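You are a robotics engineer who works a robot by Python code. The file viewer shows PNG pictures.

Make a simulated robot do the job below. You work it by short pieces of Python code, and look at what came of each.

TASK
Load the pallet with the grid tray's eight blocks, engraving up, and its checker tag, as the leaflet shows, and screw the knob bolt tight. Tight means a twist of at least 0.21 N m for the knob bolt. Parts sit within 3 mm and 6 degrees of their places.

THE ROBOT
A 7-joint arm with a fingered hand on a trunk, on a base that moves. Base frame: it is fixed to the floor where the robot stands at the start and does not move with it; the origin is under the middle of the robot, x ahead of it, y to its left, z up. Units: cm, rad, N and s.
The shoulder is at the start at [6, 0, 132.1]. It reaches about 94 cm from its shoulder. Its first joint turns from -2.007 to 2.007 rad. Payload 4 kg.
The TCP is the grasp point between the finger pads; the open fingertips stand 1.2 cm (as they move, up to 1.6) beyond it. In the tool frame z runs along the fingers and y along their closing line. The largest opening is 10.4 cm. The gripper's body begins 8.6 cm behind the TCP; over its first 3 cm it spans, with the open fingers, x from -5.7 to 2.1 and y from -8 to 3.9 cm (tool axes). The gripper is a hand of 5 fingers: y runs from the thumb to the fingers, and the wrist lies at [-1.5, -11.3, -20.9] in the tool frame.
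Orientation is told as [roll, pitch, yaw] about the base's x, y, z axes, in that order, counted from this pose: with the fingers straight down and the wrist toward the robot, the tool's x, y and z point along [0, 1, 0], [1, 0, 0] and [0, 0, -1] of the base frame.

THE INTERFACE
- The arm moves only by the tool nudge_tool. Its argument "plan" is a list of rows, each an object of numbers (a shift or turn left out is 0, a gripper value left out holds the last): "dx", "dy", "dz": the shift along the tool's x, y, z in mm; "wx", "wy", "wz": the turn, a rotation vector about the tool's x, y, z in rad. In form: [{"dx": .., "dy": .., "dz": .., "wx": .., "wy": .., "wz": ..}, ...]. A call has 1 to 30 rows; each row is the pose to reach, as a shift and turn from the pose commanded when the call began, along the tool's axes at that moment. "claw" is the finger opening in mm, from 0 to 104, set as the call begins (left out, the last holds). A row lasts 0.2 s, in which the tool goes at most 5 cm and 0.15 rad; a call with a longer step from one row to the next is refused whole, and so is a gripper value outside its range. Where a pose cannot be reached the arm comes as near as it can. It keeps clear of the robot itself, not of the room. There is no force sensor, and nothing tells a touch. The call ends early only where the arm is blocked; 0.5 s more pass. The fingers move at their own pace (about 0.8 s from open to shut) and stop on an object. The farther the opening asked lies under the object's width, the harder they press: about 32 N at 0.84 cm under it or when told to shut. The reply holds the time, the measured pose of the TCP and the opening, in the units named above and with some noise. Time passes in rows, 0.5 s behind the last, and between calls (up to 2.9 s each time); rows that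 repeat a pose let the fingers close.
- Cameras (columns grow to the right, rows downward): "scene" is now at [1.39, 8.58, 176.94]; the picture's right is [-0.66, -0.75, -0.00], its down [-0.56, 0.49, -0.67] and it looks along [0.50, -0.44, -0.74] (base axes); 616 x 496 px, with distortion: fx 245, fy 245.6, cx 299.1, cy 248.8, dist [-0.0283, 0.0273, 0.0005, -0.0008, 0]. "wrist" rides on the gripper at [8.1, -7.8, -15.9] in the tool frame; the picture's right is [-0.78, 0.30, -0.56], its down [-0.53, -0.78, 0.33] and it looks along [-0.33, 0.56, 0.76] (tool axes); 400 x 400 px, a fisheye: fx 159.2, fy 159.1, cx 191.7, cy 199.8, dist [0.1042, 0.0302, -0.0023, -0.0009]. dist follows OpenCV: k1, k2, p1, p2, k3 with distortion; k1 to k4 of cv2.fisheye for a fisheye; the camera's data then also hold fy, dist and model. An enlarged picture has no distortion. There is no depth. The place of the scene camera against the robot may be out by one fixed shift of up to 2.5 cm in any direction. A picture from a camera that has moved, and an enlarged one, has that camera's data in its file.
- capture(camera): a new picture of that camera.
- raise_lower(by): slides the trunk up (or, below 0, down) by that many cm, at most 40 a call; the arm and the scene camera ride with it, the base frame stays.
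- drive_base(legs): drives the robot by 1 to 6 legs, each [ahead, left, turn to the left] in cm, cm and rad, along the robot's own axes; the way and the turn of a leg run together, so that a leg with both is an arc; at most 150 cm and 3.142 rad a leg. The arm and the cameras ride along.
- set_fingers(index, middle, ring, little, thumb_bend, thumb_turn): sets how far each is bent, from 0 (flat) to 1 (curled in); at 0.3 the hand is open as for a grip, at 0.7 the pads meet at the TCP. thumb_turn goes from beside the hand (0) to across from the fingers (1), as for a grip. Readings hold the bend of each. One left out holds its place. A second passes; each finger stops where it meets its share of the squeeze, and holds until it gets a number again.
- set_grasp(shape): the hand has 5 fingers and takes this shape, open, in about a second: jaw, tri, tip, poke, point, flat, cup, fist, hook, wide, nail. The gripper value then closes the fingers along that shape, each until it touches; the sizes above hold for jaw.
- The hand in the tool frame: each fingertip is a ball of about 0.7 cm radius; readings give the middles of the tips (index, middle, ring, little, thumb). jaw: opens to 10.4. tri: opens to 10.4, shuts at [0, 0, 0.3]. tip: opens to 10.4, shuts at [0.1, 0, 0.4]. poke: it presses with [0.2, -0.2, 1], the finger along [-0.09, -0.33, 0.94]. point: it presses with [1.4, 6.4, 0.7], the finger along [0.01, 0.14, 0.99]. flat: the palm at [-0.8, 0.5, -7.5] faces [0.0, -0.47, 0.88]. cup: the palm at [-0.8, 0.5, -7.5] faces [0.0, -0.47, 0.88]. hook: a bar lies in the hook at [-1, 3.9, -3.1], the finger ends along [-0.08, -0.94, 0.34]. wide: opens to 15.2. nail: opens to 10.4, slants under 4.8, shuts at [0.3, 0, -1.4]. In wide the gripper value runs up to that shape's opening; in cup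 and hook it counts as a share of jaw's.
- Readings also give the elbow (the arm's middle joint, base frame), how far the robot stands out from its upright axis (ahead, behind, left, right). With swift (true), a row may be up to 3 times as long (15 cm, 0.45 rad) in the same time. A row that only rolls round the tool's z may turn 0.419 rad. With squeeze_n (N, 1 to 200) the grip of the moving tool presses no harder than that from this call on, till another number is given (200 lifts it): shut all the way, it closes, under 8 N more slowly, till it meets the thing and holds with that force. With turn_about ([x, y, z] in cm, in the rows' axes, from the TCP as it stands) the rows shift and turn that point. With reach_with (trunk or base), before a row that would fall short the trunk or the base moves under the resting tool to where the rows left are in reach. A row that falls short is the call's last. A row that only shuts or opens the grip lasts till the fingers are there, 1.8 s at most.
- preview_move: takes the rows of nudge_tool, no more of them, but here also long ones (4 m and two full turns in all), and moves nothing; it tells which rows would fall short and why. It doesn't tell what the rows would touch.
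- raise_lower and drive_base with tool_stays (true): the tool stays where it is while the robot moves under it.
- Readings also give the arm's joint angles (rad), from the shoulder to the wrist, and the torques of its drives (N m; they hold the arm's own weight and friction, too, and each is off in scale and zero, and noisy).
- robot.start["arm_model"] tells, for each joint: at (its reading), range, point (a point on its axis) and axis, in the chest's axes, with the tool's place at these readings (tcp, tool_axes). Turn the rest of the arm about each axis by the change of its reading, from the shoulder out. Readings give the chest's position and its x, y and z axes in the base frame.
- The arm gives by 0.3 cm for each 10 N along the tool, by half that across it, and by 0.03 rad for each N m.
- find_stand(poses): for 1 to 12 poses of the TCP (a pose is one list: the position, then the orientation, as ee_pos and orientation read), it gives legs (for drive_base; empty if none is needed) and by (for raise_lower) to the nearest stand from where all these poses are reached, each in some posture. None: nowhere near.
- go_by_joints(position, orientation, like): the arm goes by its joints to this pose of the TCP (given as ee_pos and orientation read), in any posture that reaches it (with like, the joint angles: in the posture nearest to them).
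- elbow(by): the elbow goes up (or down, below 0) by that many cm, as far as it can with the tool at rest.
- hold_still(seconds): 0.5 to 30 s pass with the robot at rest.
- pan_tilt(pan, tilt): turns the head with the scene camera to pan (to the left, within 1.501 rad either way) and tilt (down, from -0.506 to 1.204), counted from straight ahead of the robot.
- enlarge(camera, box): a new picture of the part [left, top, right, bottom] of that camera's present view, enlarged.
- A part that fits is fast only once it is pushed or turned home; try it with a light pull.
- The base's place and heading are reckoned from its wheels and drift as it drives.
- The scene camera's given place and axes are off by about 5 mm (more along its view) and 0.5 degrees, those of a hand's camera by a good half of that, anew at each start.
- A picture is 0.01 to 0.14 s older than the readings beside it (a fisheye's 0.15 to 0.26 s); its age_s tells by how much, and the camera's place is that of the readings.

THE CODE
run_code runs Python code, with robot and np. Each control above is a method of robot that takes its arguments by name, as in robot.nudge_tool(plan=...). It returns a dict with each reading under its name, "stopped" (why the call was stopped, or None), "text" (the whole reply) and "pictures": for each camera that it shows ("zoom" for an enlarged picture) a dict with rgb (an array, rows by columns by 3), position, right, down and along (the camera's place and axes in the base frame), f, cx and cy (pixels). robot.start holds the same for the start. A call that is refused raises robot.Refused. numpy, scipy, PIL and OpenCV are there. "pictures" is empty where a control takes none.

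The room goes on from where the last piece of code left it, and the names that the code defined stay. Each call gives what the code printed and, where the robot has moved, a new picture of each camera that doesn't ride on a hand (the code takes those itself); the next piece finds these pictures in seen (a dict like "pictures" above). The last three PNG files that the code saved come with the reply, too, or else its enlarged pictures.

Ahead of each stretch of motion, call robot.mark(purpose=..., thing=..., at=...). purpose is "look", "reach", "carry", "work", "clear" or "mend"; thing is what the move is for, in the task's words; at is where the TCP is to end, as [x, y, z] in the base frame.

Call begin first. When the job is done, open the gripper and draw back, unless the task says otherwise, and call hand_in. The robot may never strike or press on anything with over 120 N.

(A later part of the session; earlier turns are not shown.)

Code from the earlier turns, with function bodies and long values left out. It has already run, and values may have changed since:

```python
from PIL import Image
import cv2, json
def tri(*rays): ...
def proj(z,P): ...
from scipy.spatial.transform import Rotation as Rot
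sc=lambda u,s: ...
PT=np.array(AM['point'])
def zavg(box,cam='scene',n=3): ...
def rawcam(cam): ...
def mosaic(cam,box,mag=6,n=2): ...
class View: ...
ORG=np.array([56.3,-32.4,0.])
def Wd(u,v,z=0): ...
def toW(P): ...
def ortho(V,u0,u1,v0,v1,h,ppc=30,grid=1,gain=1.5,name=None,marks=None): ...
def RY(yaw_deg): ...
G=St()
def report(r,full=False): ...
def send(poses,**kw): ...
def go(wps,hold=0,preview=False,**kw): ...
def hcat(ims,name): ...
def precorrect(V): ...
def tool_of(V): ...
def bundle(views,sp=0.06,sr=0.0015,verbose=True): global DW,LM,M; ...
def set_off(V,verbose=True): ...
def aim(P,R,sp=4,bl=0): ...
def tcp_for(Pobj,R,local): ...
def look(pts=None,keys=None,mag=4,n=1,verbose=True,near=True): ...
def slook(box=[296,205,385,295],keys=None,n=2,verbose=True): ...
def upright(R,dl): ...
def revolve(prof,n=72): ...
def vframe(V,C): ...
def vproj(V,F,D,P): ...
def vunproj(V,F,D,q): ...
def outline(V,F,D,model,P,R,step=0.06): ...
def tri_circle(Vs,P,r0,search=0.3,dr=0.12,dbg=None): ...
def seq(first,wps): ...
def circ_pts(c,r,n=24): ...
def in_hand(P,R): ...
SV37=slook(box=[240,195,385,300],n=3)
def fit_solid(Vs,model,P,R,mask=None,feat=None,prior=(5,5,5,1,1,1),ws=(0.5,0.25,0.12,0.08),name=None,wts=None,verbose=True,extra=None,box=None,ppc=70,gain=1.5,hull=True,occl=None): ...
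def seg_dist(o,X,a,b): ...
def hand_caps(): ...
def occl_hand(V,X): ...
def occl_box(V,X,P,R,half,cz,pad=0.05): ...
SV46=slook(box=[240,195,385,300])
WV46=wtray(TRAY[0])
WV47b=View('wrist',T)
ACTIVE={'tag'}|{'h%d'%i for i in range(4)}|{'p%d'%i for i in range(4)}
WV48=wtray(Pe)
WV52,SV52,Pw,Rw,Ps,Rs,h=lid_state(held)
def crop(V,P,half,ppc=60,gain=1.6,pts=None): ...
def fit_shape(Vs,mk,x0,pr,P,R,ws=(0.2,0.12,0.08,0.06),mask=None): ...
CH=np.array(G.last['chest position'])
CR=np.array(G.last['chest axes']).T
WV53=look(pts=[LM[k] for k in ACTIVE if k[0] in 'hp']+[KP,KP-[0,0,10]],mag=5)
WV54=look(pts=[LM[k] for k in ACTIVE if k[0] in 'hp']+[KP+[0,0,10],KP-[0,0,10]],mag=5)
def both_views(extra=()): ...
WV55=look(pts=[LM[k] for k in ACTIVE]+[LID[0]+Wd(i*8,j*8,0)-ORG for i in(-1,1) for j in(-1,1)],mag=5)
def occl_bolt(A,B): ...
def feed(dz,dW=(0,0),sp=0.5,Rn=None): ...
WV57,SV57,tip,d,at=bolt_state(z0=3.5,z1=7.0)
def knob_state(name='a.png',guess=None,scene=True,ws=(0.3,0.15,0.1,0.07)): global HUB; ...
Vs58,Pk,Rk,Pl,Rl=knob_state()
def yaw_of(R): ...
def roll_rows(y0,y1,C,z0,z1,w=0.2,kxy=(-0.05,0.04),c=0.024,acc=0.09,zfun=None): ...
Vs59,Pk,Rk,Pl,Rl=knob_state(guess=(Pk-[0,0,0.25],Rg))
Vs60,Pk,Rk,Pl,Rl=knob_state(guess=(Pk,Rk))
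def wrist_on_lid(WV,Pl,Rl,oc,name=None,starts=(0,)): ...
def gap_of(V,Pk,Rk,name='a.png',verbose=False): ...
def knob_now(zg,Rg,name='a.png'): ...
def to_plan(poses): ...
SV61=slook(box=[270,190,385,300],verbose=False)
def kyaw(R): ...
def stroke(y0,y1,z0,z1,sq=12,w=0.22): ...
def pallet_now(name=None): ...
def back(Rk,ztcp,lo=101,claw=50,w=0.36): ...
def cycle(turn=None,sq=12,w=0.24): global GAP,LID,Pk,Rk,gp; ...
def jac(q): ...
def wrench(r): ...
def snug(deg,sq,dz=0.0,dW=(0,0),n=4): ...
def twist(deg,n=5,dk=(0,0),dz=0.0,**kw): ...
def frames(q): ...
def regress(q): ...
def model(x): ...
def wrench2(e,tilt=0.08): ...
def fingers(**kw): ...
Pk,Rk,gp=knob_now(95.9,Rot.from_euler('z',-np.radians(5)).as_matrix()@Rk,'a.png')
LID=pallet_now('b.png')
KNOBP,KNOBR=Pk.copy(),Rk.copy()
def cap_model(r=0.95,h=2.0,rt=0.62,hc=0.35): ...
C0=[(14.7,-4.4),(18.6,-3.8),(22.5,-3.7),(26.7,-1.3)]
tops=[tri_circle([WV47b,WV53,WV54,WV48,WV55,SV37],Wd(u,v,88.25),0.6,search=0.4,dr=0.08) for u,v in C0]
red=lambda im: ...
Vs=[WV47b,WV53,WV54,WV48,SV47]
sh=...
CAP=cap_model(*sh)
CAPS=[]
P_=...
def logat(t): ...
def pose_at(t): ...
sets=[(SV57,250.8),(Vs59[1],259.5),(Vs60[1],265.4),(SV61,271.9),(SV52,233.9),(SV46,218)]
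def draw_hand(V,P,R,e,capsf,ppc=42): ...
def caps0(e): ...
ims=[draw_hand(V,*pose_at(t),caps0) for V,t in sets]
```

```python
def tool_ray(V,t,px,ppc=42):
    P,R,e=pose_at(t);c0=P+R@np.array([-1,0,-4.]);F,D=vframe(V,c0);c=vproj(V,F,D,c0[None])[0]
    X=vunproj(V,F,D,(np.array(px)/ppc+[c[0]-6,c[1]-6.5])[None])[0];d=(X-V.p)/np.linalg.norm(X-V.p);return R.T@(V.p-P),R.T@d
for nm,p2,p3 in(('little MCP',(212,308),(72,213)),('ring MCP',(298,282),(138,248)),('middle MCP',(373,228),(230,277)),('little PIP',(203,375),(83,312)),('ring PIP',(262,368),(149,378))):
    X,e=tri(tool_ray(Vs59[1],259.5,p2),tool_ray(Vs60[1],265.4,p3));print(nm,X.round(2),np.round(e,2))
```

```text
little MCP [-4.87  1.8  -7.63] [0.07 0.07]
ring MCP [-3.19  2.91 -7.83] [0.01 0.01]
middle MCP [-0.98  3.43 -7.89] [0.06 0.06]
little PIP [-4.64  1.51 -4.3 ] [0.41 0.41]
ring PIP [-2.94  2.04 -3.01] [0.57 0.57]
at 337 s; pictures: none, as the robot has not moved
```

```python
def hand_model(yo,shape='tri'):
    C=[];xs=(0.9,-0.9) if shape=='tri' else (0.6,-1.1)
    mcp=[np.array(m) for m in((1.3,3.1,-8.0),(-0.98,3.43,-7.89),(-3.19,2.91,-7.83),(-4.87,1.8,-7.63))]
    def finger(t,m):
        dip=t+[0,0.9,-1.45];pip=np.array([(t[0]+m[0])/2,t[1]*0.45+2.75-(3.3-m[1])*0.6,-3.4]);return [(t,dip,0.68),(dip,pip,0.85),(pip,m,1.0)]
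    for i in(0,1): C+=finger(np.array([xs[i],yo,0.38]),mcp[i])
    if shape=='tri':
        C+=[(mcp[2],np.array([-3.0,1.1,-3.75]),1.0),(np.array([-3.0,1.1,-3.75]),np.array([-2.8,-1.3,-4.8]),0.95),(mcp[3],np.array([-4.5,0.1,-3.6]),1.0),(np.array([-4.5,0.1,-3.6]),np.array([-4.1,-2.1,-4.9]),0.95)]
    else: C+=finger(np.array([-2.75,yo,0.0]),mcp[2])+finger(np.array([-4.25,yo,-1.3]),mcp[3])
    t=np.array([0,-yo,0.3]);ip=np.array([-0.1,t[1]*0.65-1.65,-1.25]);mp=np.array([0.2,t[1]*0.25-3.6,-4.2])
    C+=[(t,ip,0.75),(ip,mp,1.05),(mp,np.array([0.5,-3.4,-8.0]),1.5),(np.array([0.5,2.2,-8.]),np.array([0,-6,-15.]),2.0),(np.array([-3.5,1.5,-8.5]),np.array([-2.5,-6,-15.]),2.2)]
    X=[];Rr=[]
    for a,b,r_ in C:
        for s in np.linspace(0,1,7): X.append(a+(b-a)*s);Rr.append(r_)
    return np.array(X),np.array(Rr)
def dcyl(W,c,r_,top): return np.hypot(np.maximum(np.hypot(W[:,0]-c[0],W[:,1]-c[1])-r_,0),np.maximum(W[:,2]-top,0))
def dbox(W,lo,hi): return np.linalg.norm(np.maximum(np.maximum(np.array(lo)-W,W-np.array(hi)),0),axis=1)
def clearance(P,R,hm,caps):
    X,Rr=hm;W=np.array([toW(p) for p in X@R.T+P]);d={}
    for i in range(4): d['peg%d'%i]=dcyl(W,toW(LM['p%d'%i]),0.43,87.04)
    for i in caps: d['cap%d'%i]=np.minimum(dcyl(W,toW(CAPS[i]),0.95,87.75),dcyl(W,toW(CAPS[i]),0.7,88.2))
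    d['tube']=dcyl(W,(26.87,-4.66),0.66,91.85);d['pallet']=dbox(W,(-6.6,-6.95,84),(9.7,9.4,92.1))
    for k in('bBR','bBL'): d[k]=dcyl(W,toW(LM[k]),0.95 if k in CAPPED else 0.5,94.1 if k in CAPPED else 93.15)
    d['leaflet']=((30.6+(W[:,2]-86.36)*0.651)-W[:,0])*0.838;d['pendant']=dbox(W,(29.5,-40,80),(60,-8.5,92.5))
    k=min(d,key=lambda k:(d[k]-Rr).min());return round(float((d[k]-Rr).min()),2),k
CAPPED=set();SH=CH+CR@PT[1]
for shape in('tri','jaw'):
    hm=hand_model(1.95,shape)
    for i in range(4):
        o=[]
        for y in range(-110,61,10):
            R=RY(y);P=np.r_[CAPS[i][:2],87.75]-R@np.array([0 if shape=='tri' else -0.2,0,0]);reach=np.linalg.norm(P+R@[-1.5,-11.3,-20.9]-SH);c,k=clearance(P,R,hm,range(i+1,4))
            if reach<69.5: o.append('%d:%.2f%s'%(y,c,k[:4]))
        print(shape,i,' '.join(o))
```

```text
tri 0 -110:-0.30pall -100:-0.45pall -90:-0.45pall -80:-0.31pall -70:-0.27pall -60:-0.23pall -50:-0.24peg0 -40:-0.18peg0 -30:0.00peg0 -20:-0.16pall -10:-0.38pall 0:-0.47pall 10:-0.45pall 20:-0.32peg1 30:-0.32peg1 40:-0.15peg1 50:0.09peg1 60:-0.20peg1
tri 1 -100:0.05peg2 -90:0.34peg2 -80:0.64peg2 -70:0.40peg1 -60:0.10peg1 -50:-0.14peg1 -40:-0.26peg1 -30:-0.26peg1 -20:-0.13peg1 -10:-0.13cap2 0:-0.16peg2 10:-0.35peg2 20:-0.35peg2 30:-0.35peg2 40:-0.29peg2 50:-0.17peg2 60:-0.35peg2
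tri 2 -80:0.27peg3 -70:0.52peg3 -60:0.33tube -50:-0.29tube -40:-0.82tube -30:-1.00tube -20:-0.65tube -10:-0.82tube 0:-1.00tube 10:-0.81tube 20:-0.26peg3 30:-0.31peg3 40:-0.38tube 50:-0.56tube
tri 3 -60:-0.63tube -50:-0.20tube -40:-0.64tube -30:-1.00tube -20:-1.00tube -10:-0.96tube 0:-0.95tube 10:-0.76tube 20:-0.57tube 30:-0.38tube
jaw 0 -110:-0.92pall -100:-0.68pall -90:-0.30pall -80:0.33pall -70:0.20peg0 -60:-0.06peg0 -50:-0.22peg0 -40:-0.24peg0 -30:-0.13peg0 -20:-0.09pall -10:-0.34pall 0:-0.47pall 10:-0.48pall 20:-0.36pall 30:-0.31peg1 40:-0.26cap1 50:-0.67cap1 60:-0.68cap1
jaw 1 -100:-0.11peg2 -90:0.17peg2 -80:0.47peg2 -70:0.59peg1 -60:0.27peg1 -50:-0.01peg1 -40:-0.21peg1 -30:-0.28peg1 -20:-0.23peg1 -10:-0.13cap2 0:-0.10peg2 10:-0.33peg2 20:-0.35peg2 30:-0.35peg2 40:-0.42cap2 50:-0.68cap2 60:-0.68cap2
jaw 2 -80:0.14peg3 -70:0.38peg3 -60:0.26tube -50:-0.36tube -40:-0.86tube -30:-1.00tube -20:-0.61tube -10:-0.89tube 0:-1.00tube 10:-0.72tube 20:-1.00tube 30:-1.00tube 40:-0.84tube 50:-0.76tube
jaw 3 -60:-0.74tube -50:-0.85tube -40:-0.77tube -30:-0.68tube -20:-0.24tube -10:0.26tube 0:0.74peg3 10:0.54peg3 20:0.44peg3 30:0.47peg3
at 337 s; pictures: none, as the robot has not moved
```

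```python
robot.mark(purpose='clear',thing='knob bolt',at=(G.P+G.off).round(1).tolist())
r=robot.set_grasp(shape='jaw');G.last=r;report(r);print(r['fingertips'])
Pk,Rk,gp=knob_now(95.9,KNOBR,'c.png');KNOBP,KNOBR=Pk.copy(),Rk.copy()
CYAW=[-77,-73,-66,0];KX=-0.22;ZG=87.76
def cap_grasp(i): R=RY(CYAW[i]);return np.r_[CAPS[i][:2],ZG]-R@np.array([KX,0.05,0]),R
G.off=Wd(-0.12,0.2,0.24)-ORG;G.roff=Rot.from_rotvec([0.003,0.002,-0.001]).as_matrix()
Pg,R=cap_grasp(0);up=G.P.copy();up[2]=98.6;hi=Pg.copy();hi[2]=97.5
robot.mark(purpose='reach',thing='red cap 1',at=Pg.round(1).tolist())
r=go([(up,G.R,2.4,1.2),aim(hi,R,4.0,2.0),aim(Pg+[0,0,2.6],R,2.2)],claw=44)
def cap_look(i,name='a.png'):
    WV=look(pts=[LM[k] for k in ACTIVE if k[0] in 'hp'],mag=4.5)
    P,_=fit_solid([WV],CAP,CAPS[i],np.eye(3),prior=(1,1,0.005,1e-4,1e-4,1e-4),ws=(0.3,0.15,0.08,0.06),extra=circ_pts((0,0,0),0.579,40),occl=occl_hand,name=name,box=3.5,ppc=70,gain=1.3)
    h=in_hand(P,np.eye(3));print('cap top in tool',h[0].round(3));return WV,P,h
WV62,Pc,h=cap_look(0);print(r['fingertips'])
```

```text
t 338.3 W [ 1.7   1.3  95.42] read-cmd(W) [-0.1   0.2   0.31] rot [ 0.002 -0.    -0.   ] w 9.51 stopped None
  tips [[0.65, 5.76, 0.26], [-1.1, 5.62, 0.45], [-0.06, -5.52, 0.34]] q [0.953, 1.096, 0.997, 1.967, 1.004, -0.757, -1.466] chest z 122.21
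[[0.65, 5.76, 0.26], [-1.1, 5.62, 0.45], [-2.88, 5.46, 0.17], [-4.29, 4.33, -1.26], [-0.06, -5.52, 0.34]]
knob [ 1.783  1.228 95.868] yaw 103.3 in tool [-0.105  0.112 -0.517] hub foot [ 1.771  1.222 92.057] gap 0.440
t 341.8 W [15.   -4.23 90.22] read-cmd(W) [-0.13  0.19  0.1 ] rot [ 0.002 -0.001  0.001] w 4.44 stopped None
  tips [[0.52, 2.88, 0.41], [-1.11, 2.87, 0.4], [0.03, -2.9, 0.26]] q [0.489, 1.391, 0.894, 1.122, 1.415, -1.292, -1.1] chest z 121.78
wrist reg [-0.0584  0.1087  0.171  -0.0002  0.0018 -0.0014] {'h0': 0.019, 'h1': 0.011, 'h2': 0.003, 'h3': 0.005, 'p1': 0.029}
tool W [14.903 -4.156 90.392] off W [-0.233  0.263  0.272] rot off [ 0.0012 -0.002   0.0007]
fit W [14.946 -4.44  88.198] up [0. 0. 1.] yaw 14.04 med res [0.012] inl [0.9] n [157]
cap top in tool [-0.032  0.283  2.195]
[[0.52, 2.88, 0.41], [-1.11, 2.87, 0.4], [-2.69, 3.05, 0.02], [-4.27, 3.07, -1.13], [0.03, -2.9, 0.26]]
at 342 s; pictures: scene, c.png, a.png
```

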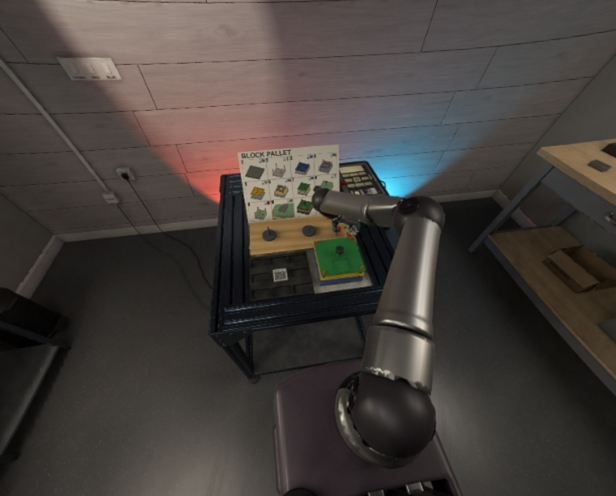

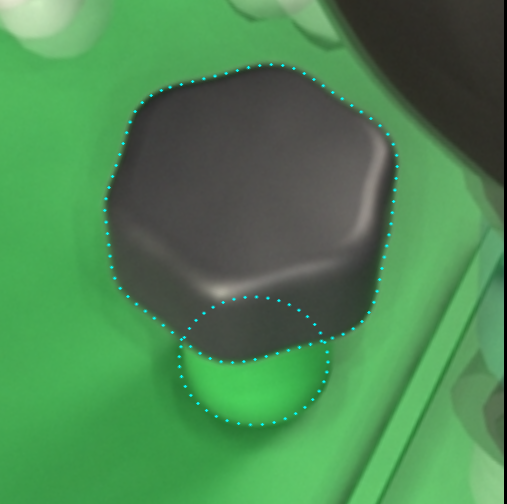

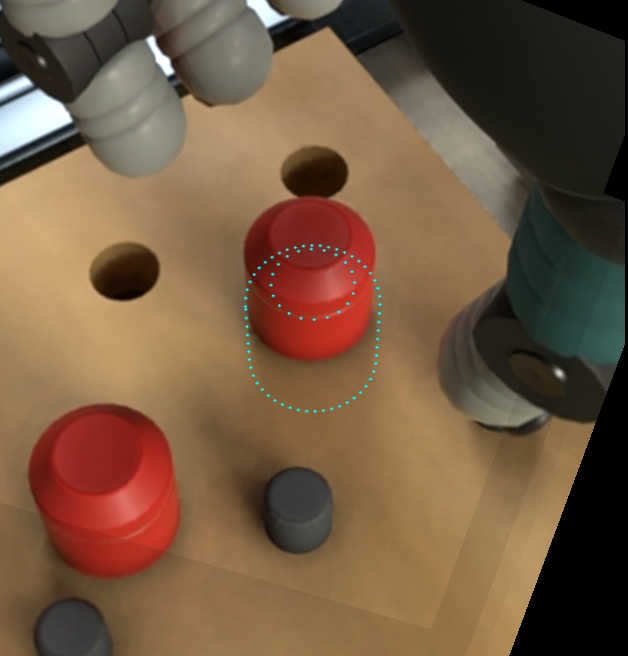

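```python
SV62=slook(box=[300,205,372,262])
mk=[toW(c)[:2] for c in CAPS]
hcat([ortho(WV62,10,29,-10,2,88.2,ppc=45,marks=mk),ortho(SV62,10,29,-10,2,88.2,ppc=45,marks=mk)],'a.png')
ims=[]
for V in(WV55,Vs58[0],Vs58[1],Vs59[1],Vs60[1],SV61,G.SV): ims.append(ortho(V,12,21,-8,-1,88.2,ppc=32,marks=mk))
hcat(ims,'b.png')
```

```text
scene reg [-0.0017  0.0296 -0.0141  0.0006 -0.0006 -0.0013] {'h0': 0.647, 'h1': 0.021, 'h2': 0.02}
at 342 s; pictures: a.png, b.png
```

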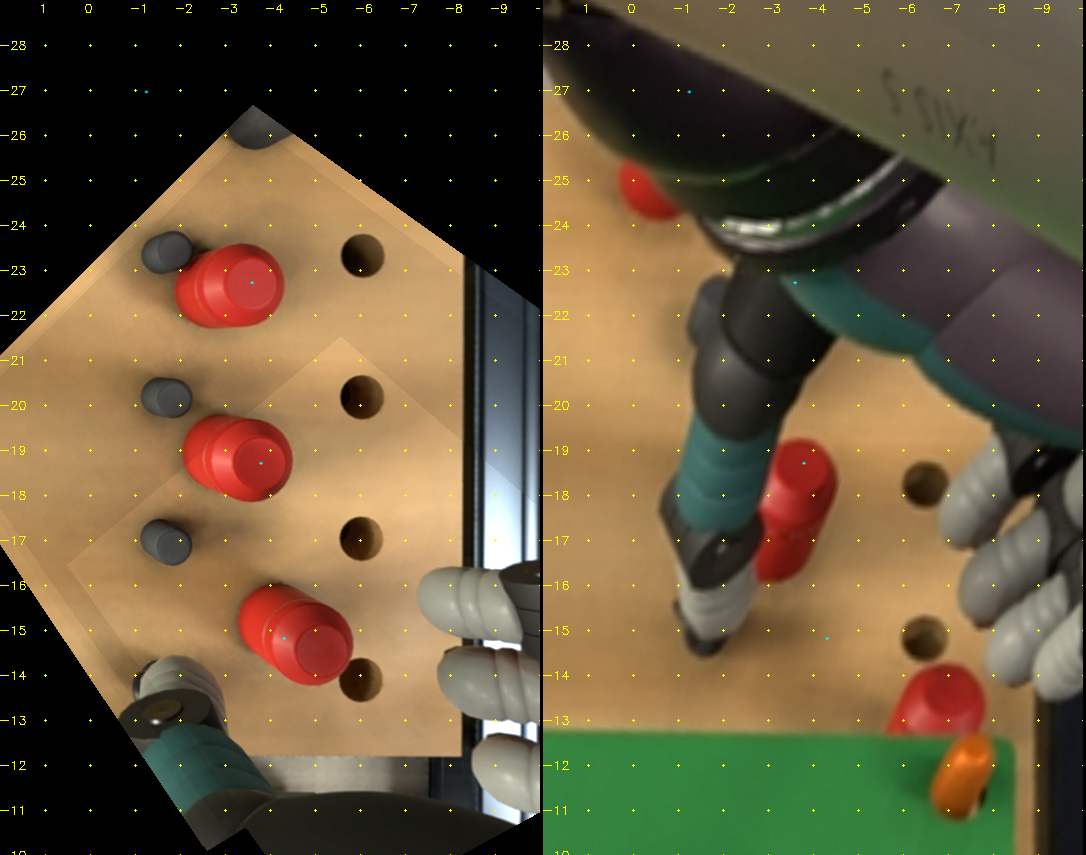

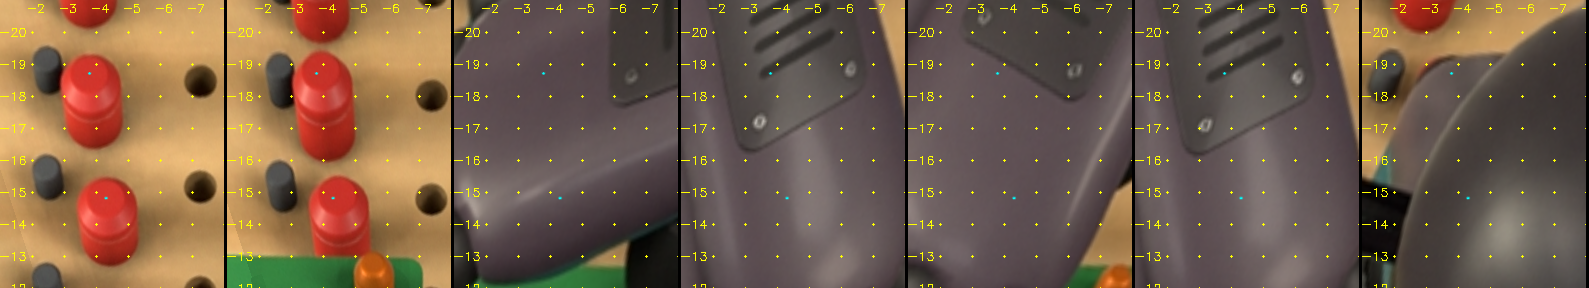

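```python
WV63=look(pts=[LM[k] for k in ACTIVE if k[0] in 'hp']+[Wd(10,-10,86)],mag=4.5,keys=['h1','h2','h3','p1','p2']);SV63=slook(box=[300,205,385,275],keys=['h1','h2','tag'])
hcat([ortho(WV63,8,25,-12,2,88.2,ppc=45,marks=mk),ortho(SV63,8,25,-12,2,88.2,ppc=45,marks=mk)],'a.png')
Image.fromarray(WV63.raw['rgb']).resize((1000,1000),Image.BICUBIC).save('b.png');print(WV63.raw.get('age_s'),robot.capture(camera='wrist')['taken'])
```

```text
wrist reg [-0.0757  0.0899  0.1244 -0.0004  0.0012 -0.0015] {'h1': 0.023, 'h2': 0.008, 'h3': 0.006, 'p1': 0.027}
tool W [14.9   -4.178 90.342] off W [-0.236  0.241  0.222] rot off [ 0.001  -0.0027  0.0006]
scene reg [-0.0045 -0.0018  0.0024 -0.0001 -0.     -0.0001] {'h1': 0.004, 'h2': 0.004}
0.228
at 342 s; pictures: a.png, b.png
```

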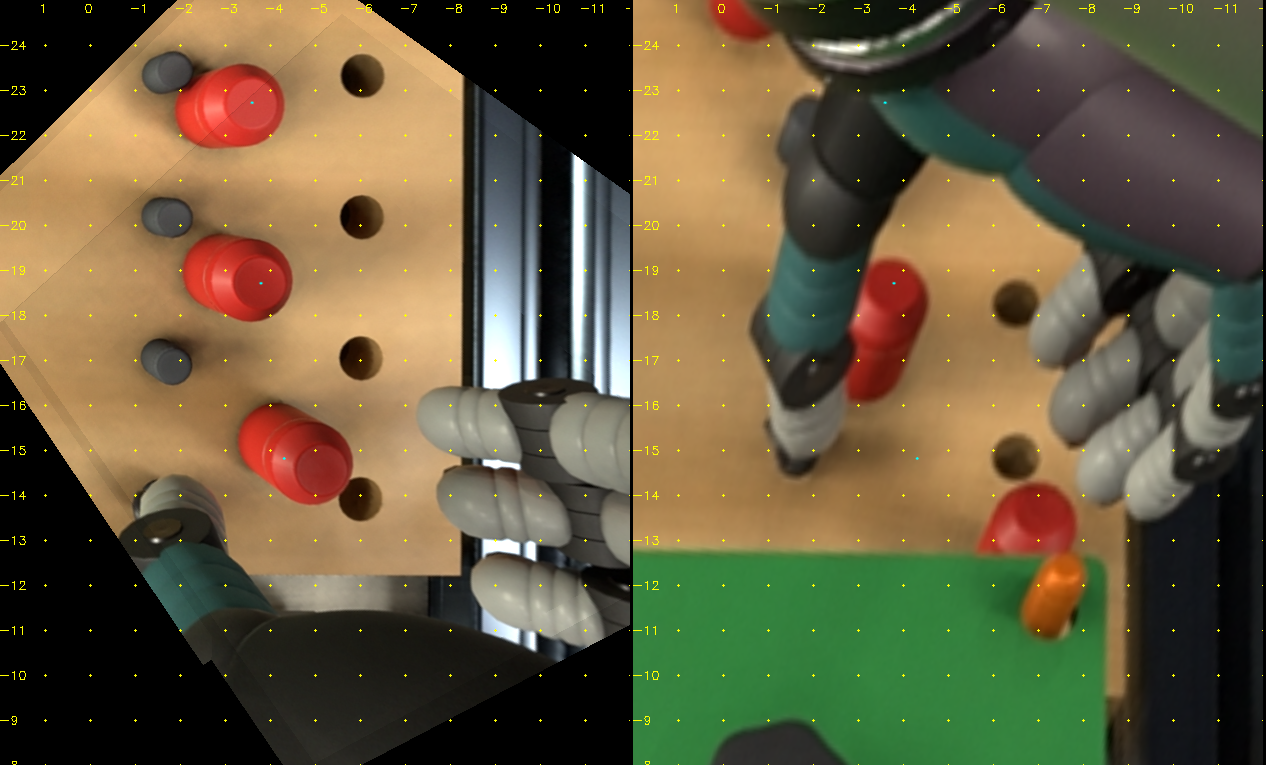

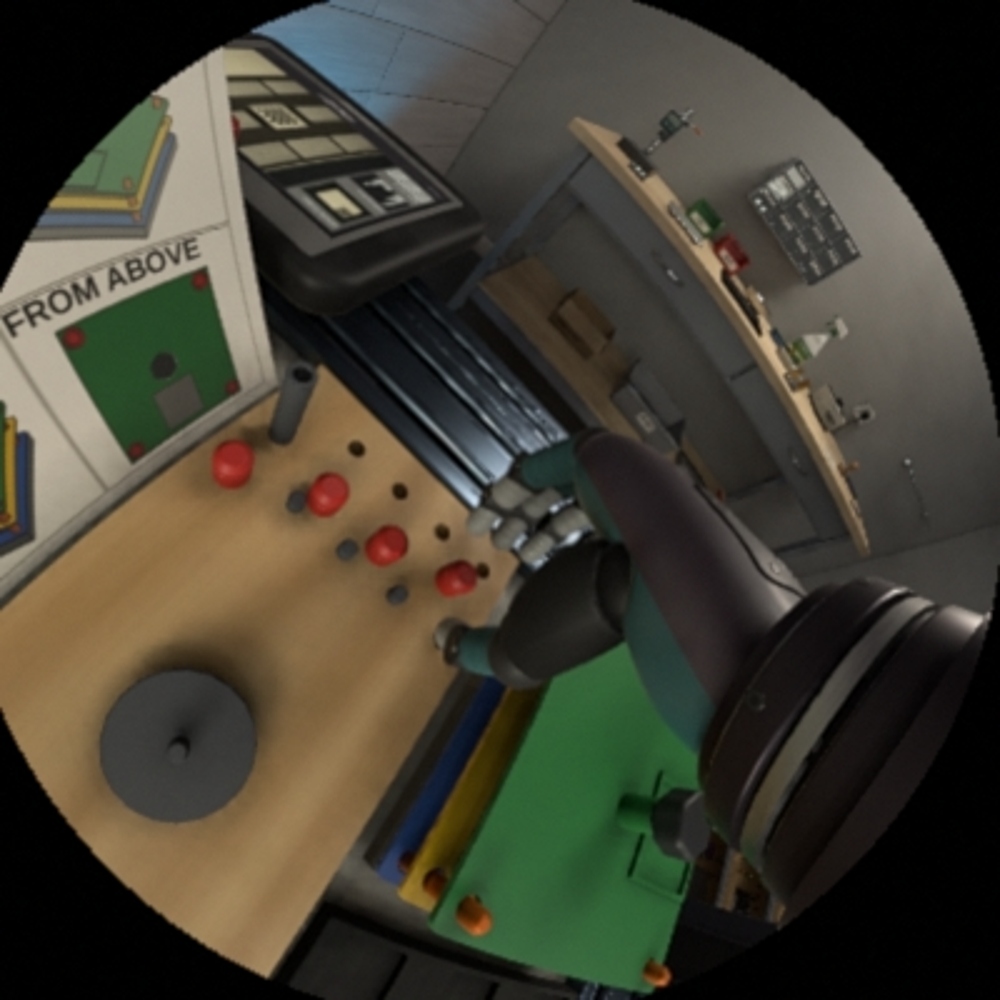

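```python
robot.mark(purpose='look',thing='red cap 1, which is sliding',at=(G.P+G.off).round(1).tolist())
r=robot.hold_still(seconds=0.5);G.last=r;report(r);print(r['text'][:600])
WV63=look(pts=[LM[k] for k in ACTIVE if k[0] in 'hp']+[Wd(10,-10,86)],mag=4.5,keys=['h1','h2','h3','p1','p2']);SV63=slook(box=[300,205,385,275],keys=['h1','h2','tag'])
hcat([ortho(WV63,8,25,-12,2,88.2,ppc=45,marks=mk),ortho(SV63,8,25,-12,2,88.2,ppc=45,marks=mk)],'a.png')
Image.fromarray(WV63.raw['rgb']).resize((1000,1000),Image.BICUBIC).save('b.png')
```

```text
t 342.4 W [15.   -4.21 90.19] read-cmd(W) [-0.14  0.21  0.07] rot [ 0.002 -0.001 -0.001] w 4.44 stopped None
  tips [[0.52, 2.88, 0.41], [-1.11, 2.87, 0.4], [0.03, -2.9, 0.26]] q [0.489, 1.393, 0.895, 1.122, 1.415, -1.292, -1.1] chest z 121.78
time: 342.4
ee_pos: [69.83, -40.12, 90.19]
orientation: [0.003, -0.001, -1.589]
width: 4.44
shape: jaw
bend: [0.53, 0.53, 0.53, 0.53, 0.53, 1.0]
fingertips: [[0.52, 2.88, 0.41], [-1.11, 2.87, 0.4], [-2.69, 3.05, 0.02], [-4.27, 3.07, -1.13], [0.03, -2.9, 0.26]]
joint angles: [0.489, 1.393, 0.895, 1.122, 1.415, -1.292, -1.1]
joint torques: [-0.48, -21.63, 4.03, -4.88, -1.21, -0.24, 0.07]
elbow: [38.15, -34.46, 128.29]
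trunk travel left (down, up): [-80.1, 18.9]
robot x, y, heading: [6.79, -9.39, -0.246]
stands out: [71.8, 27.6, 27.6, 27.6]
chest position: [7.08, -9.88, 121.78]
chest axes: [[0.96
wrist reg [-0.0681  0.0863  0.0375 -0.      0.0009 -0.0017] {'h1': 0.014, 'h2': 0.007, 'h3': 0.003, 'p1': 0.027}
tool W [14.907 -4.154 90.225] off W [-0.229  0.265  0.105] rot off [ 0.0018 -0.0031  0.0004]
scene reg [-0.0073 -0.0032 -0.0022 -0.0001  0.0002 -0.0002] {'h1': 0.002, 'h2': 0.002}
at 342 s; pictures: scene, a.png, b.png
```

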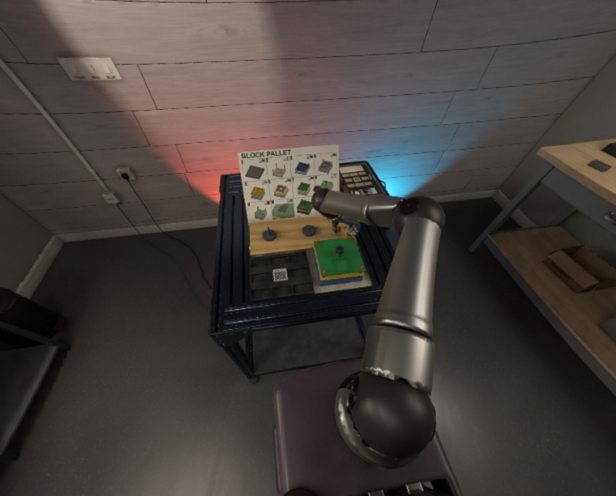

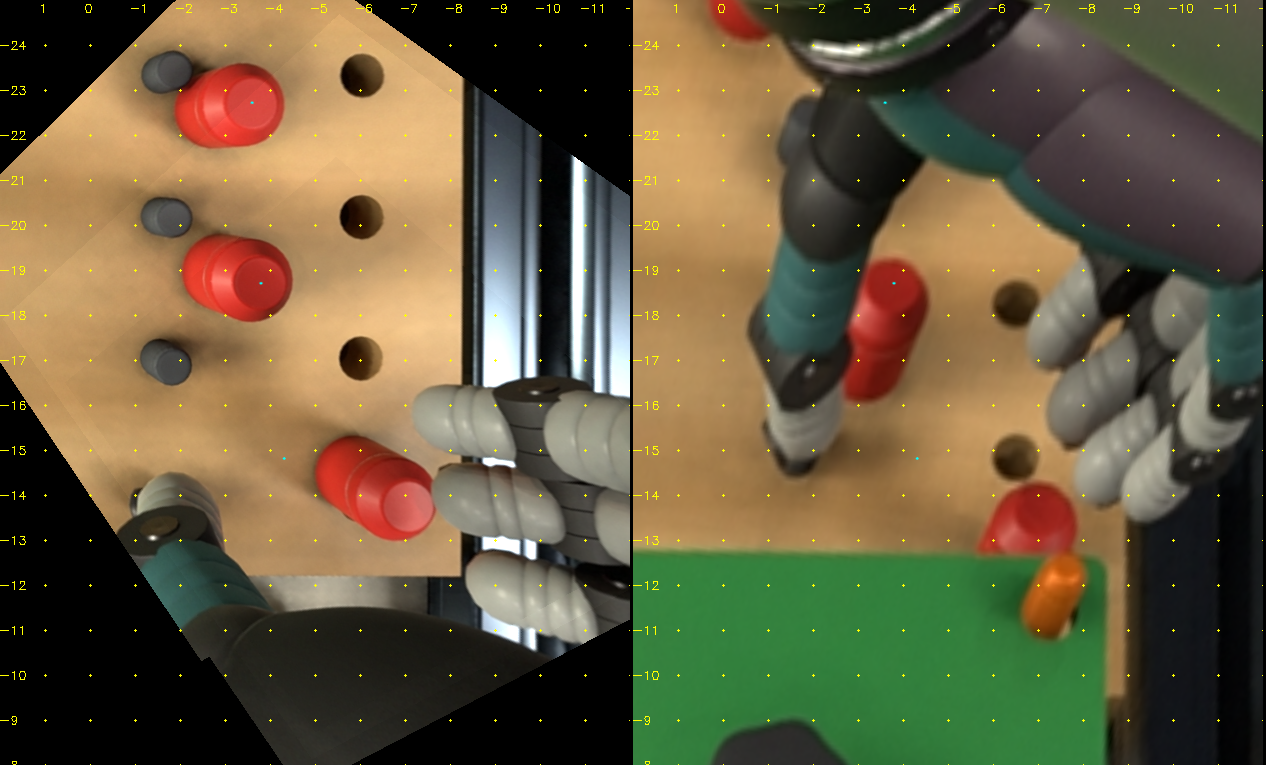

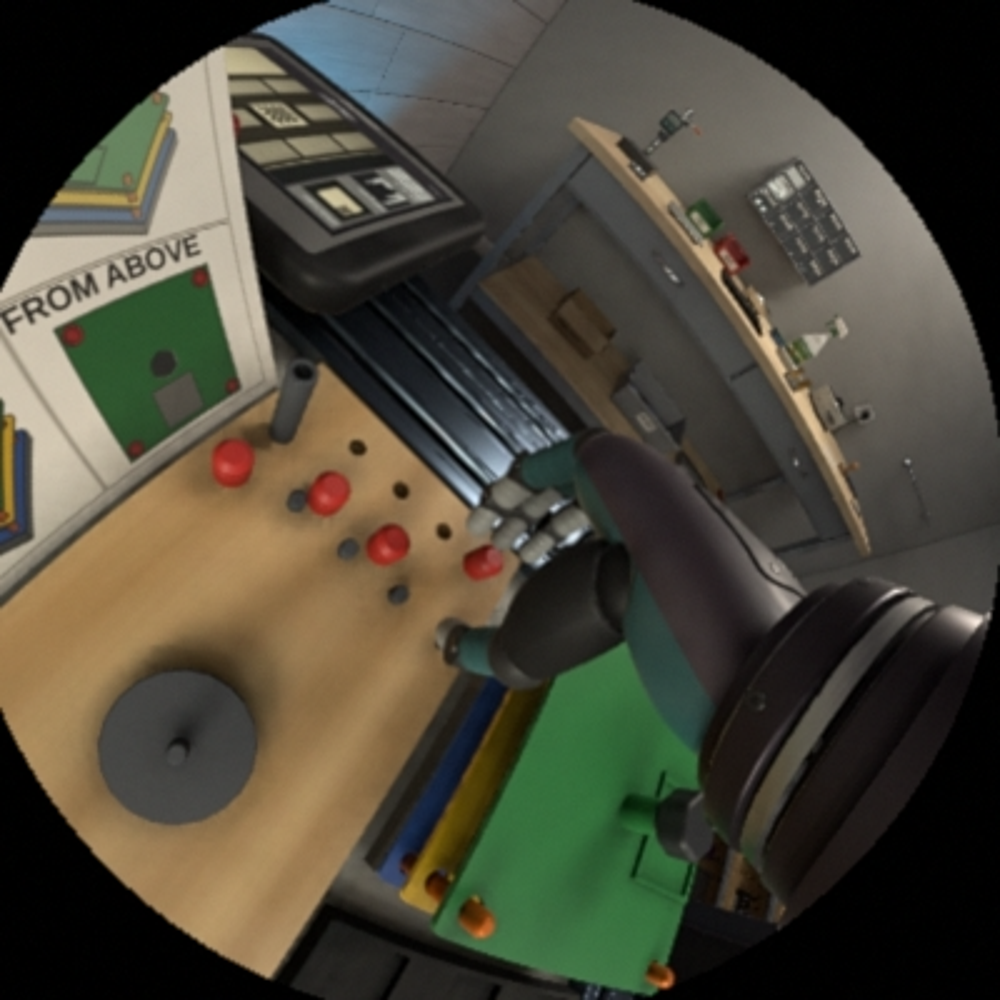

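```python
P_,R_=fit_solid([WV63,SV63],CAP,Wd(13.7,-7.0,88.195),np.eye(3),prior=(1,1,0.1,0.05,0.05,1e-4),ws=(0.3,0.15,0.08,0.06),extra=circ_pts((0,0,0),0.579,40),occl=lambda V,X:occl_hand(V,X)|occl_box(V,X,LID[0],LID[1],(8,8,3),-3),name='a.png',box=1.5,ppc=80,gain=1.3)
CAPS[0]=P_
hcat([ortho(V,14,24,-18,-7,84.9,ppc=36,gain=2.2) for V in(WV63,WV55,SV37)],'b.png')
hm=hand_model(2.0,'jaw');o=[]
for y in range(-110,61,10):
    R=RY(y);P=np.r_[CAPS[0][:2],87.75]-R@np.array([-0.2,0,0]);c,k=clearance(P,R,hm,range(1,4));o.append('%d:%.2f%s'%(y,c,k[:4]))
print(' '.join(o))
```

```text
fit W [13.706 -7.124 88.174] up [-0.0035 -0.0035  1.    ] yaw 14.04 med res [0.005, 0.008] inl [0.98, 1.0] n [126, 97]
-110:-0.01pall -100:0.76pall -90:1.48peg0 -80:1.42peg0 -70:1.48pall -60:0.80pall -50:0.18pall -40:-0.38pall -30:-0.84pall -20:-1.21pall -10:-1.46pall 0:-1.50pall 10:-1.01pall 20:-0.30pall 30:0.37pall 40:1.03pall 50:1.44cap1 60:1.19cap1
at 342 s; pictures: a.png, b.png
```

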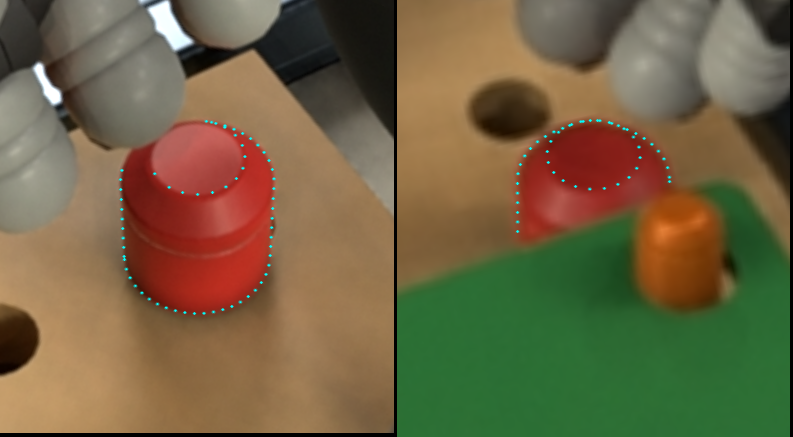

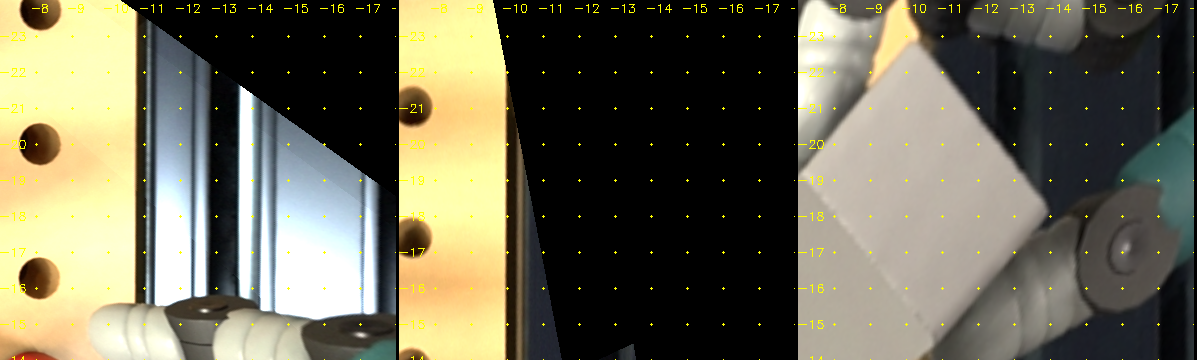

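```python
G.off=Wd(-0.2,0.25,0.16)-ORG
Pg,R=cap_grasp(0)
robot.mark(purpose='reach',thing='red cap 1, at its new place',at=Pg.round(1).tolist())
r=go([aim(Pg+[0,0,2.3],R,1.6,0.8),aim(Pg,R,1.0)],claw=28)
ACTIVE.discard('h0')
WV64,Pc,h=cap_look(0);print(r['fingertips'])
```

```text
t 344.1 W [14.09 -7.1  87.68] read-cmd(W) [-0.02  0.17  0.08] rot [0.004 0.003 0.003] w 2.72 stopped None
  tips [[0.5, 2.13, 0.38], [-1.02, 2.16, 0.36], [-0.02, -2.23, 0.27]] q [0.531, 1.424, 0.862, 1.122, 1.393, -1.237, -1.11] chest z 121.78
wrist reg [-0.0554  0.1546 -0.0303  0.0003  0.0007 -0.0004] {'h1': 0.015, 'h2': 0.005, 'h3': 0.009, 'p1': 0.038, 'p3': 0.025}
tool W [13.897 -7.051 87.757] off W [-0.212  0.224  0.157] rot off [0.0072 0.004  0.0015]
fit W [13.687 -7.192 88.174] up [-0. -0.  1.] yaw 14.04 med res [0.007] inl [0.99] n [146]
cap top in tool [-0.239  0.088 -0.416]
[[0.5, 2.13, 0.38], [-1.02, 2.16, 0.36], [-2.68, 2.04, 0.01], [-4.19, 2.27, -1.25], [-0.02, -2.23, 0.27]]
at 344 s; pictures: scene, a.png
```

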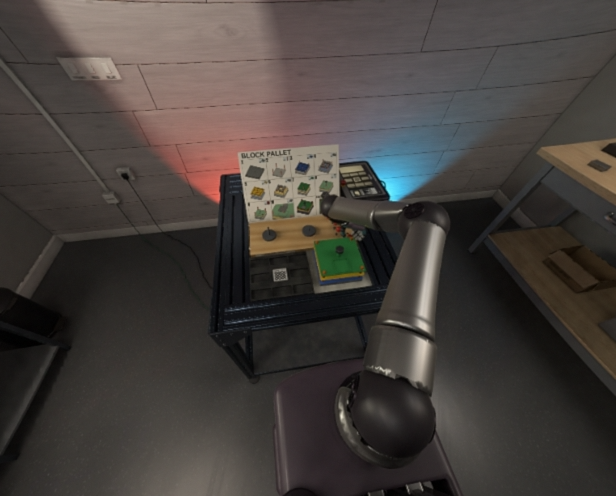

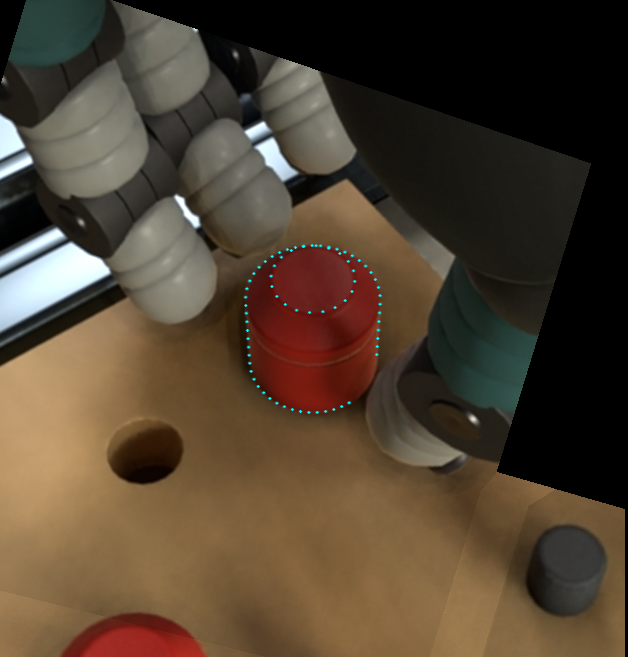

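```python
def cap_lift(h,label,ztop=96.6,sq=7,dP=np.zeros(3)):
    P0_=G.P+dP;top=P0_.copy();top[2]=ztop-G.off[2]
    robot.mark(purpose='carry',thing=label,at=(top+G.off).round(1).tolist())
    first=[(G.P,G.R),(P0_+[0,0,0.08],G.R)]
    return send(seq(first,[(P0_+[0,0,1.0],G.R,0.8,0),(top,G.R,2.6)]),claw=0,squeeze_n=sq)
def cap_in_hand(V,held,name='a.png',zp=0.1):
    P,R=fit_solid([V],CAP,G.Pt+G.Rt@held[0],G.Rt@held[1],prior=(0.3,0.3,zp,0.05,0.05,1e-4),ws=(0.3,0.15,0.08,0.06),extra=circ_pts((0,0,0),0.579,40),occl=occl_hand,name=name,box=2.5,ppc=80,gain=1.5)
    hh=in_hand(P,R);print('cap top in tool',hh[0].round(3),'axis',hh[1][:,2].round(3));return hh,P,R
r=cap_lift(h,'red cap 1');print(r['fingertips'])
WV65=look(pts=[LM[k] for k in ACTIVE if k[0] in 'hp'],mag=4.5)
held,P_,R_=cap_in_hand(WV65,h)
```

```text
t 347.0 W [14.12 -6.96 96.73] read-cmd(W) [0.01 0.31 0.29] rot [0.004 0.003 0.002] w 0.98 stopped None
  tips [[0.57, 1.06, 0.45], [-1.07, 1.35, 0.39], [-0.01, -1.43, 0.25]] q [0.571, 1.262, 0.927, 1.194, 1.487, -1.321, -1.185] chest z 121.78
[[0.57, 1.06, 0.45], [-1.07, 1.35, 0.39], [-2.7, 0.57, 0.15], [-4.28, 0.84, -1.15], [-0.01, -1.43, 0.25]]
wrist reg [-0.0658  0.0654 -0.0346  0.0012  0.0009 -0.0005] {'h1': 0.004, 'h2': 0.002, 'h3': 0.006}
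tool W [13.938 -6.948 96.725] off W [-0.171  0.327  0.283] rot off [0.006  0.0031 0.0018]
fit W [13.465 -7.077 97.207] up [-0.0701 -0.0228  0.9973] yaw 14.04 med res [0.005] inl [0.99] n [71]
cap top in tool [-0.493  0.016 -0.479] axis [-0.08   0.002 -0.997]
at 347 s; pictures: scene, a.png
```

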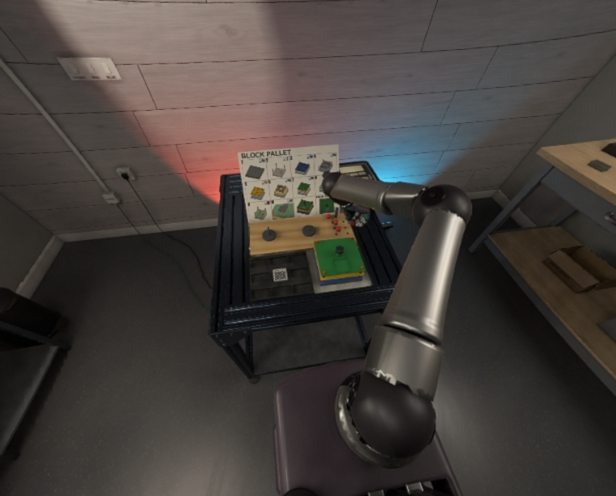

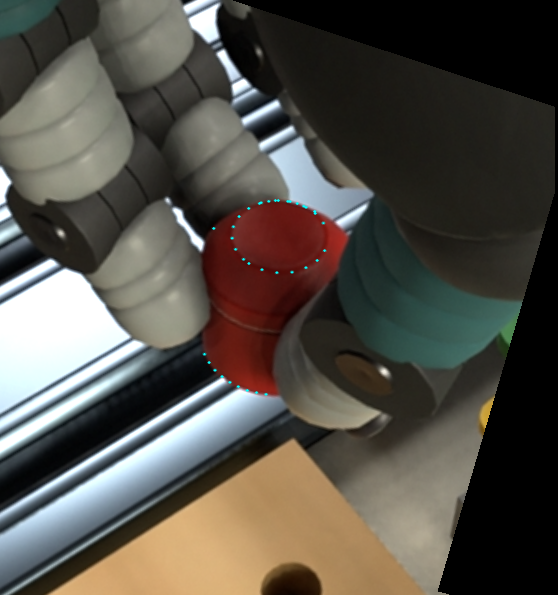

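```python
RODM=revolve([(0.49,-1.0),(0.49,-0.42),(0.45,-0.24),(0.36,-0.07),(0.27,0)],n=48)
TIP={k:LM[k]+Wd(-0.02,-0.02,6.58)-ORG for k in('bFL','bFR','bBR','bBL')}
def cap_carry(held,k,label,yaw=None,via=(),hover=1.75,sq=10):
    R=G.Rt if yaw is None else Rot.from_euler('z',np.radians(yaw-yaw_of(G.Rt))).as_matrix()@G.Rt
    R=upright(R,held[1][:,2]);P=tcp_for(TIP[k]+[0,0,hover+2.03],R,held[0])
    robot.mark(purpose='carry',thing=label,at=(P-[0,0,hover+1.05]).round(1).tolist())
    G.off=Wd(-0.15,0.24,0.22)-ORG;G.roff=Rot.from_rotvec([0.003,0.001,0]).as_matrix()
    return go([aim(v,R,3.6,2.5) for v in via]+[aim(P,R,3.6)],squeeze_n=sq)
def cap_over(held,k,name='a.png'):
    V=View('wrist',[zavg([150,190,240,280],'wrist',3)]+mosaic('wrist',[110,150,290,330],4.5,1));precorrect(V);V.p=V.p+(G.P+G.off-tool_of(V)[0])*0.5;set_off(V,False)
    hh,P,R=cap_in_hand(V,held,'b.png',zp=0.05)
    oc=lambda V,X: occl_hand(V,X)|(seg_dist(V.p,X,P-R[:,2]*0.9,P-R[:,2]*1.5)<1.1)
    T,_=fit_solid([V],RODM,TIP[k],np.eye(3),prior=(1,1,0.002,1e-4,1e-4,1e-4),ws=(0.4,0.25,0.12,0.06),extra=circ_pts((0,0,0),0.27,30),occl=oc,mask=lambda m,j:m[:,2]>-0.9,name=name,box=1.5,ppc=130,gain=1.6)
    b=P-R[:,2]*2.03;print('cap mouth - rod tip (u,v,z)',(toW(b)-toW(T)).round(3),'lean',toW(ORG+R[:,2])[:2].round(3));return V,hh,P,R,T
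r=cap_carry(held,'bFR','red cap 1 onto the front right rod');print(r['fingertips'])
V,held,P_,R_,T=cap_over(held,'bFR')
```

```text
t 349.0 W [-4.84 -5.39 96.39] read-cmd(W) [-0.17  0.19  0.21] rot [ 0.    -0.002  0.002] w 1.05 stopped None
  tips [[0.64, 0.85, 0.39], [-1.07, 1.35, 0.39], [-0.01, -1.43, 0.25]] q [0.829, 1.047, 0.953, 1.904, 1.447, -1.335, -0.826] chest z 122.36
[[0.64, 0.85, 0.39], [-1.07, 1.35, 0.39], [-2.7, 0.57, 0.15], [-4.28, 0.84, -1.15], [-0.01, -1.43, 0.25]]
fit W [-5.277 -5.489 96.959] up [ 0.0257 -0.0071  0.9996] yaw 14.25 med res [0.006] inl [0.94] n [67]
cap top in tool [-0.514  0.075 -0.487] axis [-0.054  0.016 -0.998]
fit W [-5.377 -5.358 93.133] up [-0.  0.  1.] yaw 14.04 med res [0.011] inl [0.94] n [36]
cap mouth - rod tip (u,v,z) [ 0.048 -0.117  1.797] lean [ 0.026 -0.007]
at 349 s; pictures: scene, b.png, a.png
```

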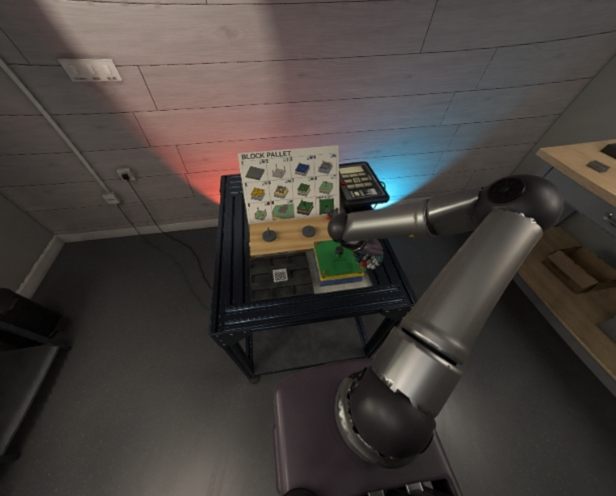

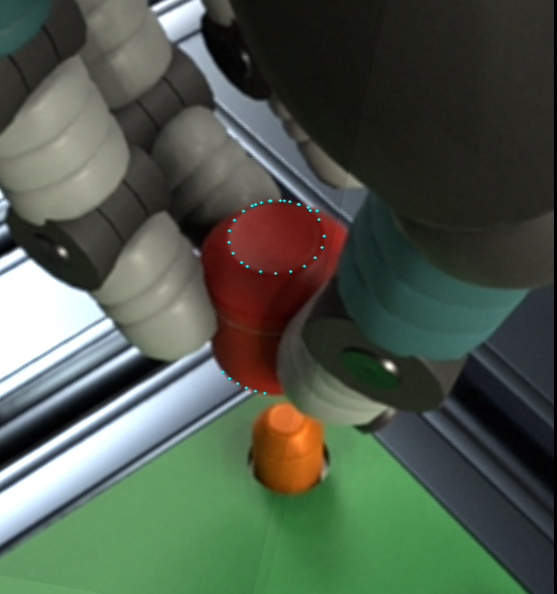

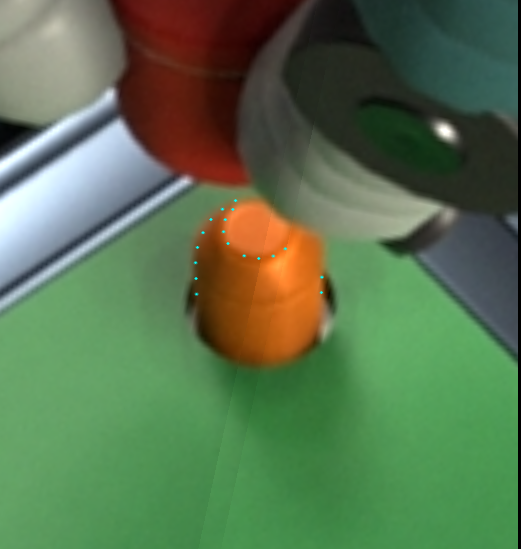

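```python
def cap_scene(P,R,k,name='a.png'):
    c=proj(sc if False else rawcam('scene'),np.array([TIP[k]+[0,0,1.5]]))[0]
    SV=View('scene',[zavg([c[0]-30,c[1]-24,c[0]+30,c[1]+24],'scene',4)]);precorrect(SV)
    T,_=fit_solid([SV],RODM,TIP[k],np.eye(3),prior=(1,1,0.002,1e-4,1e-4,1e-4),ws=(0.3,0.2,0.12,0.06),mask=lambda m,j:m[:,2]>-0.9,occl=occl_hand,verbose=True)
    Pc,Rc=fit_solid([SV],CAP,P,R,prior=(0.4,0.4,0.03,0.01,0.01,1e-4),ws=(0.3,0.2,0.12,0.06),occl=occl_hand,verbose=True)
    pts=np.vstack([outline(SV,*vframe(SV,Pc),CAP,Pc,Rc,step=0.15)[0]@Rc.T+Pc,outline(SV,*vframe(SV,T),RODM,T,np.eye(3),step=0.15)[0]+T])
    hcat([crop(SV,T+[0,0,1.5],(3,3),ppc=110,gain=1.7,pts=pts)],name)
    print('scene: cap mouth - rod tip',(toW(Pc-Rc[:,2]*2.03)-toW(T)).round(3));return SV,Pc,T
SV66,Pcs,Ts_=cap_scene(P_,R_,'bFR')
```

```text
fit W [-5.211 -5.474 93.133] up [-0. -0.  1.] yaw 14.04 med res [0.015] inl [1.0] n [35]
fit W [-5.342 -5.474 96.96 ] up [ 0.0277 -0.0069  0.9996] yaw 14.25 med res [0.007] inl [0.98] n [55]
scene: cap mouth - rod tip [-0.187  0.014  1.798]
at 349 s; pictures: a.png
```

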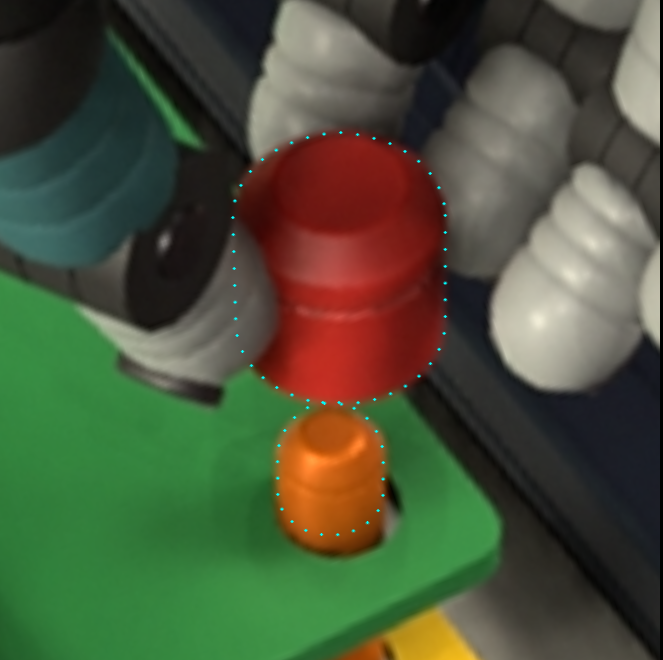

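```python
r=feed(2.3,(0.08,0.06),0.6);print(r['fingertips'])
V=View('wrist',[zavg([150,190,240,280],'wrist',3)]);precorrect(V);set_off(V,False)
h2,P_,R_=cap_in_hand(V,held,'b.png',zp=0.2)
SV67,Pcs,Ts_=cap_scene(P_,R_,'bFR')
```

```text
t 350.7 W [-4.78 -5.42 94.15] read-cmd(W) [-0.19  0.1   0.27] rot [0.    0.    0.002] w 0.89 stopped None
  tips [[0.64, 0.85, 0.39], [-1.07, 1.35, 0.39], [-0.01, -1.43, 0.25]] q [0.812, 1.101, 0.925, 1.89, 1.401, -1.332, -0.794] chest z 122.23
torques [-0.52, -15.74, 3.81, -3.41, -0.74, -0.57, 0.05]
[[0.64, 0.85, 0.39], [-1.07, 1.35, 0.39], [-2.7, 0.57, 0.15], [-4.28, 0.84, -1.15], [-0.01, -1.43, 0.25]]
fit W [-5.078 -5.498 94.824] up [-0.0071 -0.0041  1.    ] yaw 14.24 med res [0.008] inl [0.94] n [67]
cap top in tool [-0.5    0.029 -0.569] axis [-0.086  0.006 -0.996]
fit W [-5.061 -5.489 93.133] up [0. 0. 1.] yaw 14.04 med res [0.01] inl [0.95] n [22]
fit W [-5.399 -5.397 94.823] up [-0.0077 -0.0057  1.    ] yaw 14.24 med res [0.005] inl [1.0] n [74]
scene: cap mouth - rod tip [-0.323  0.104 -0.339]
at 351 s; pictures: scene, b.png, a.png
```

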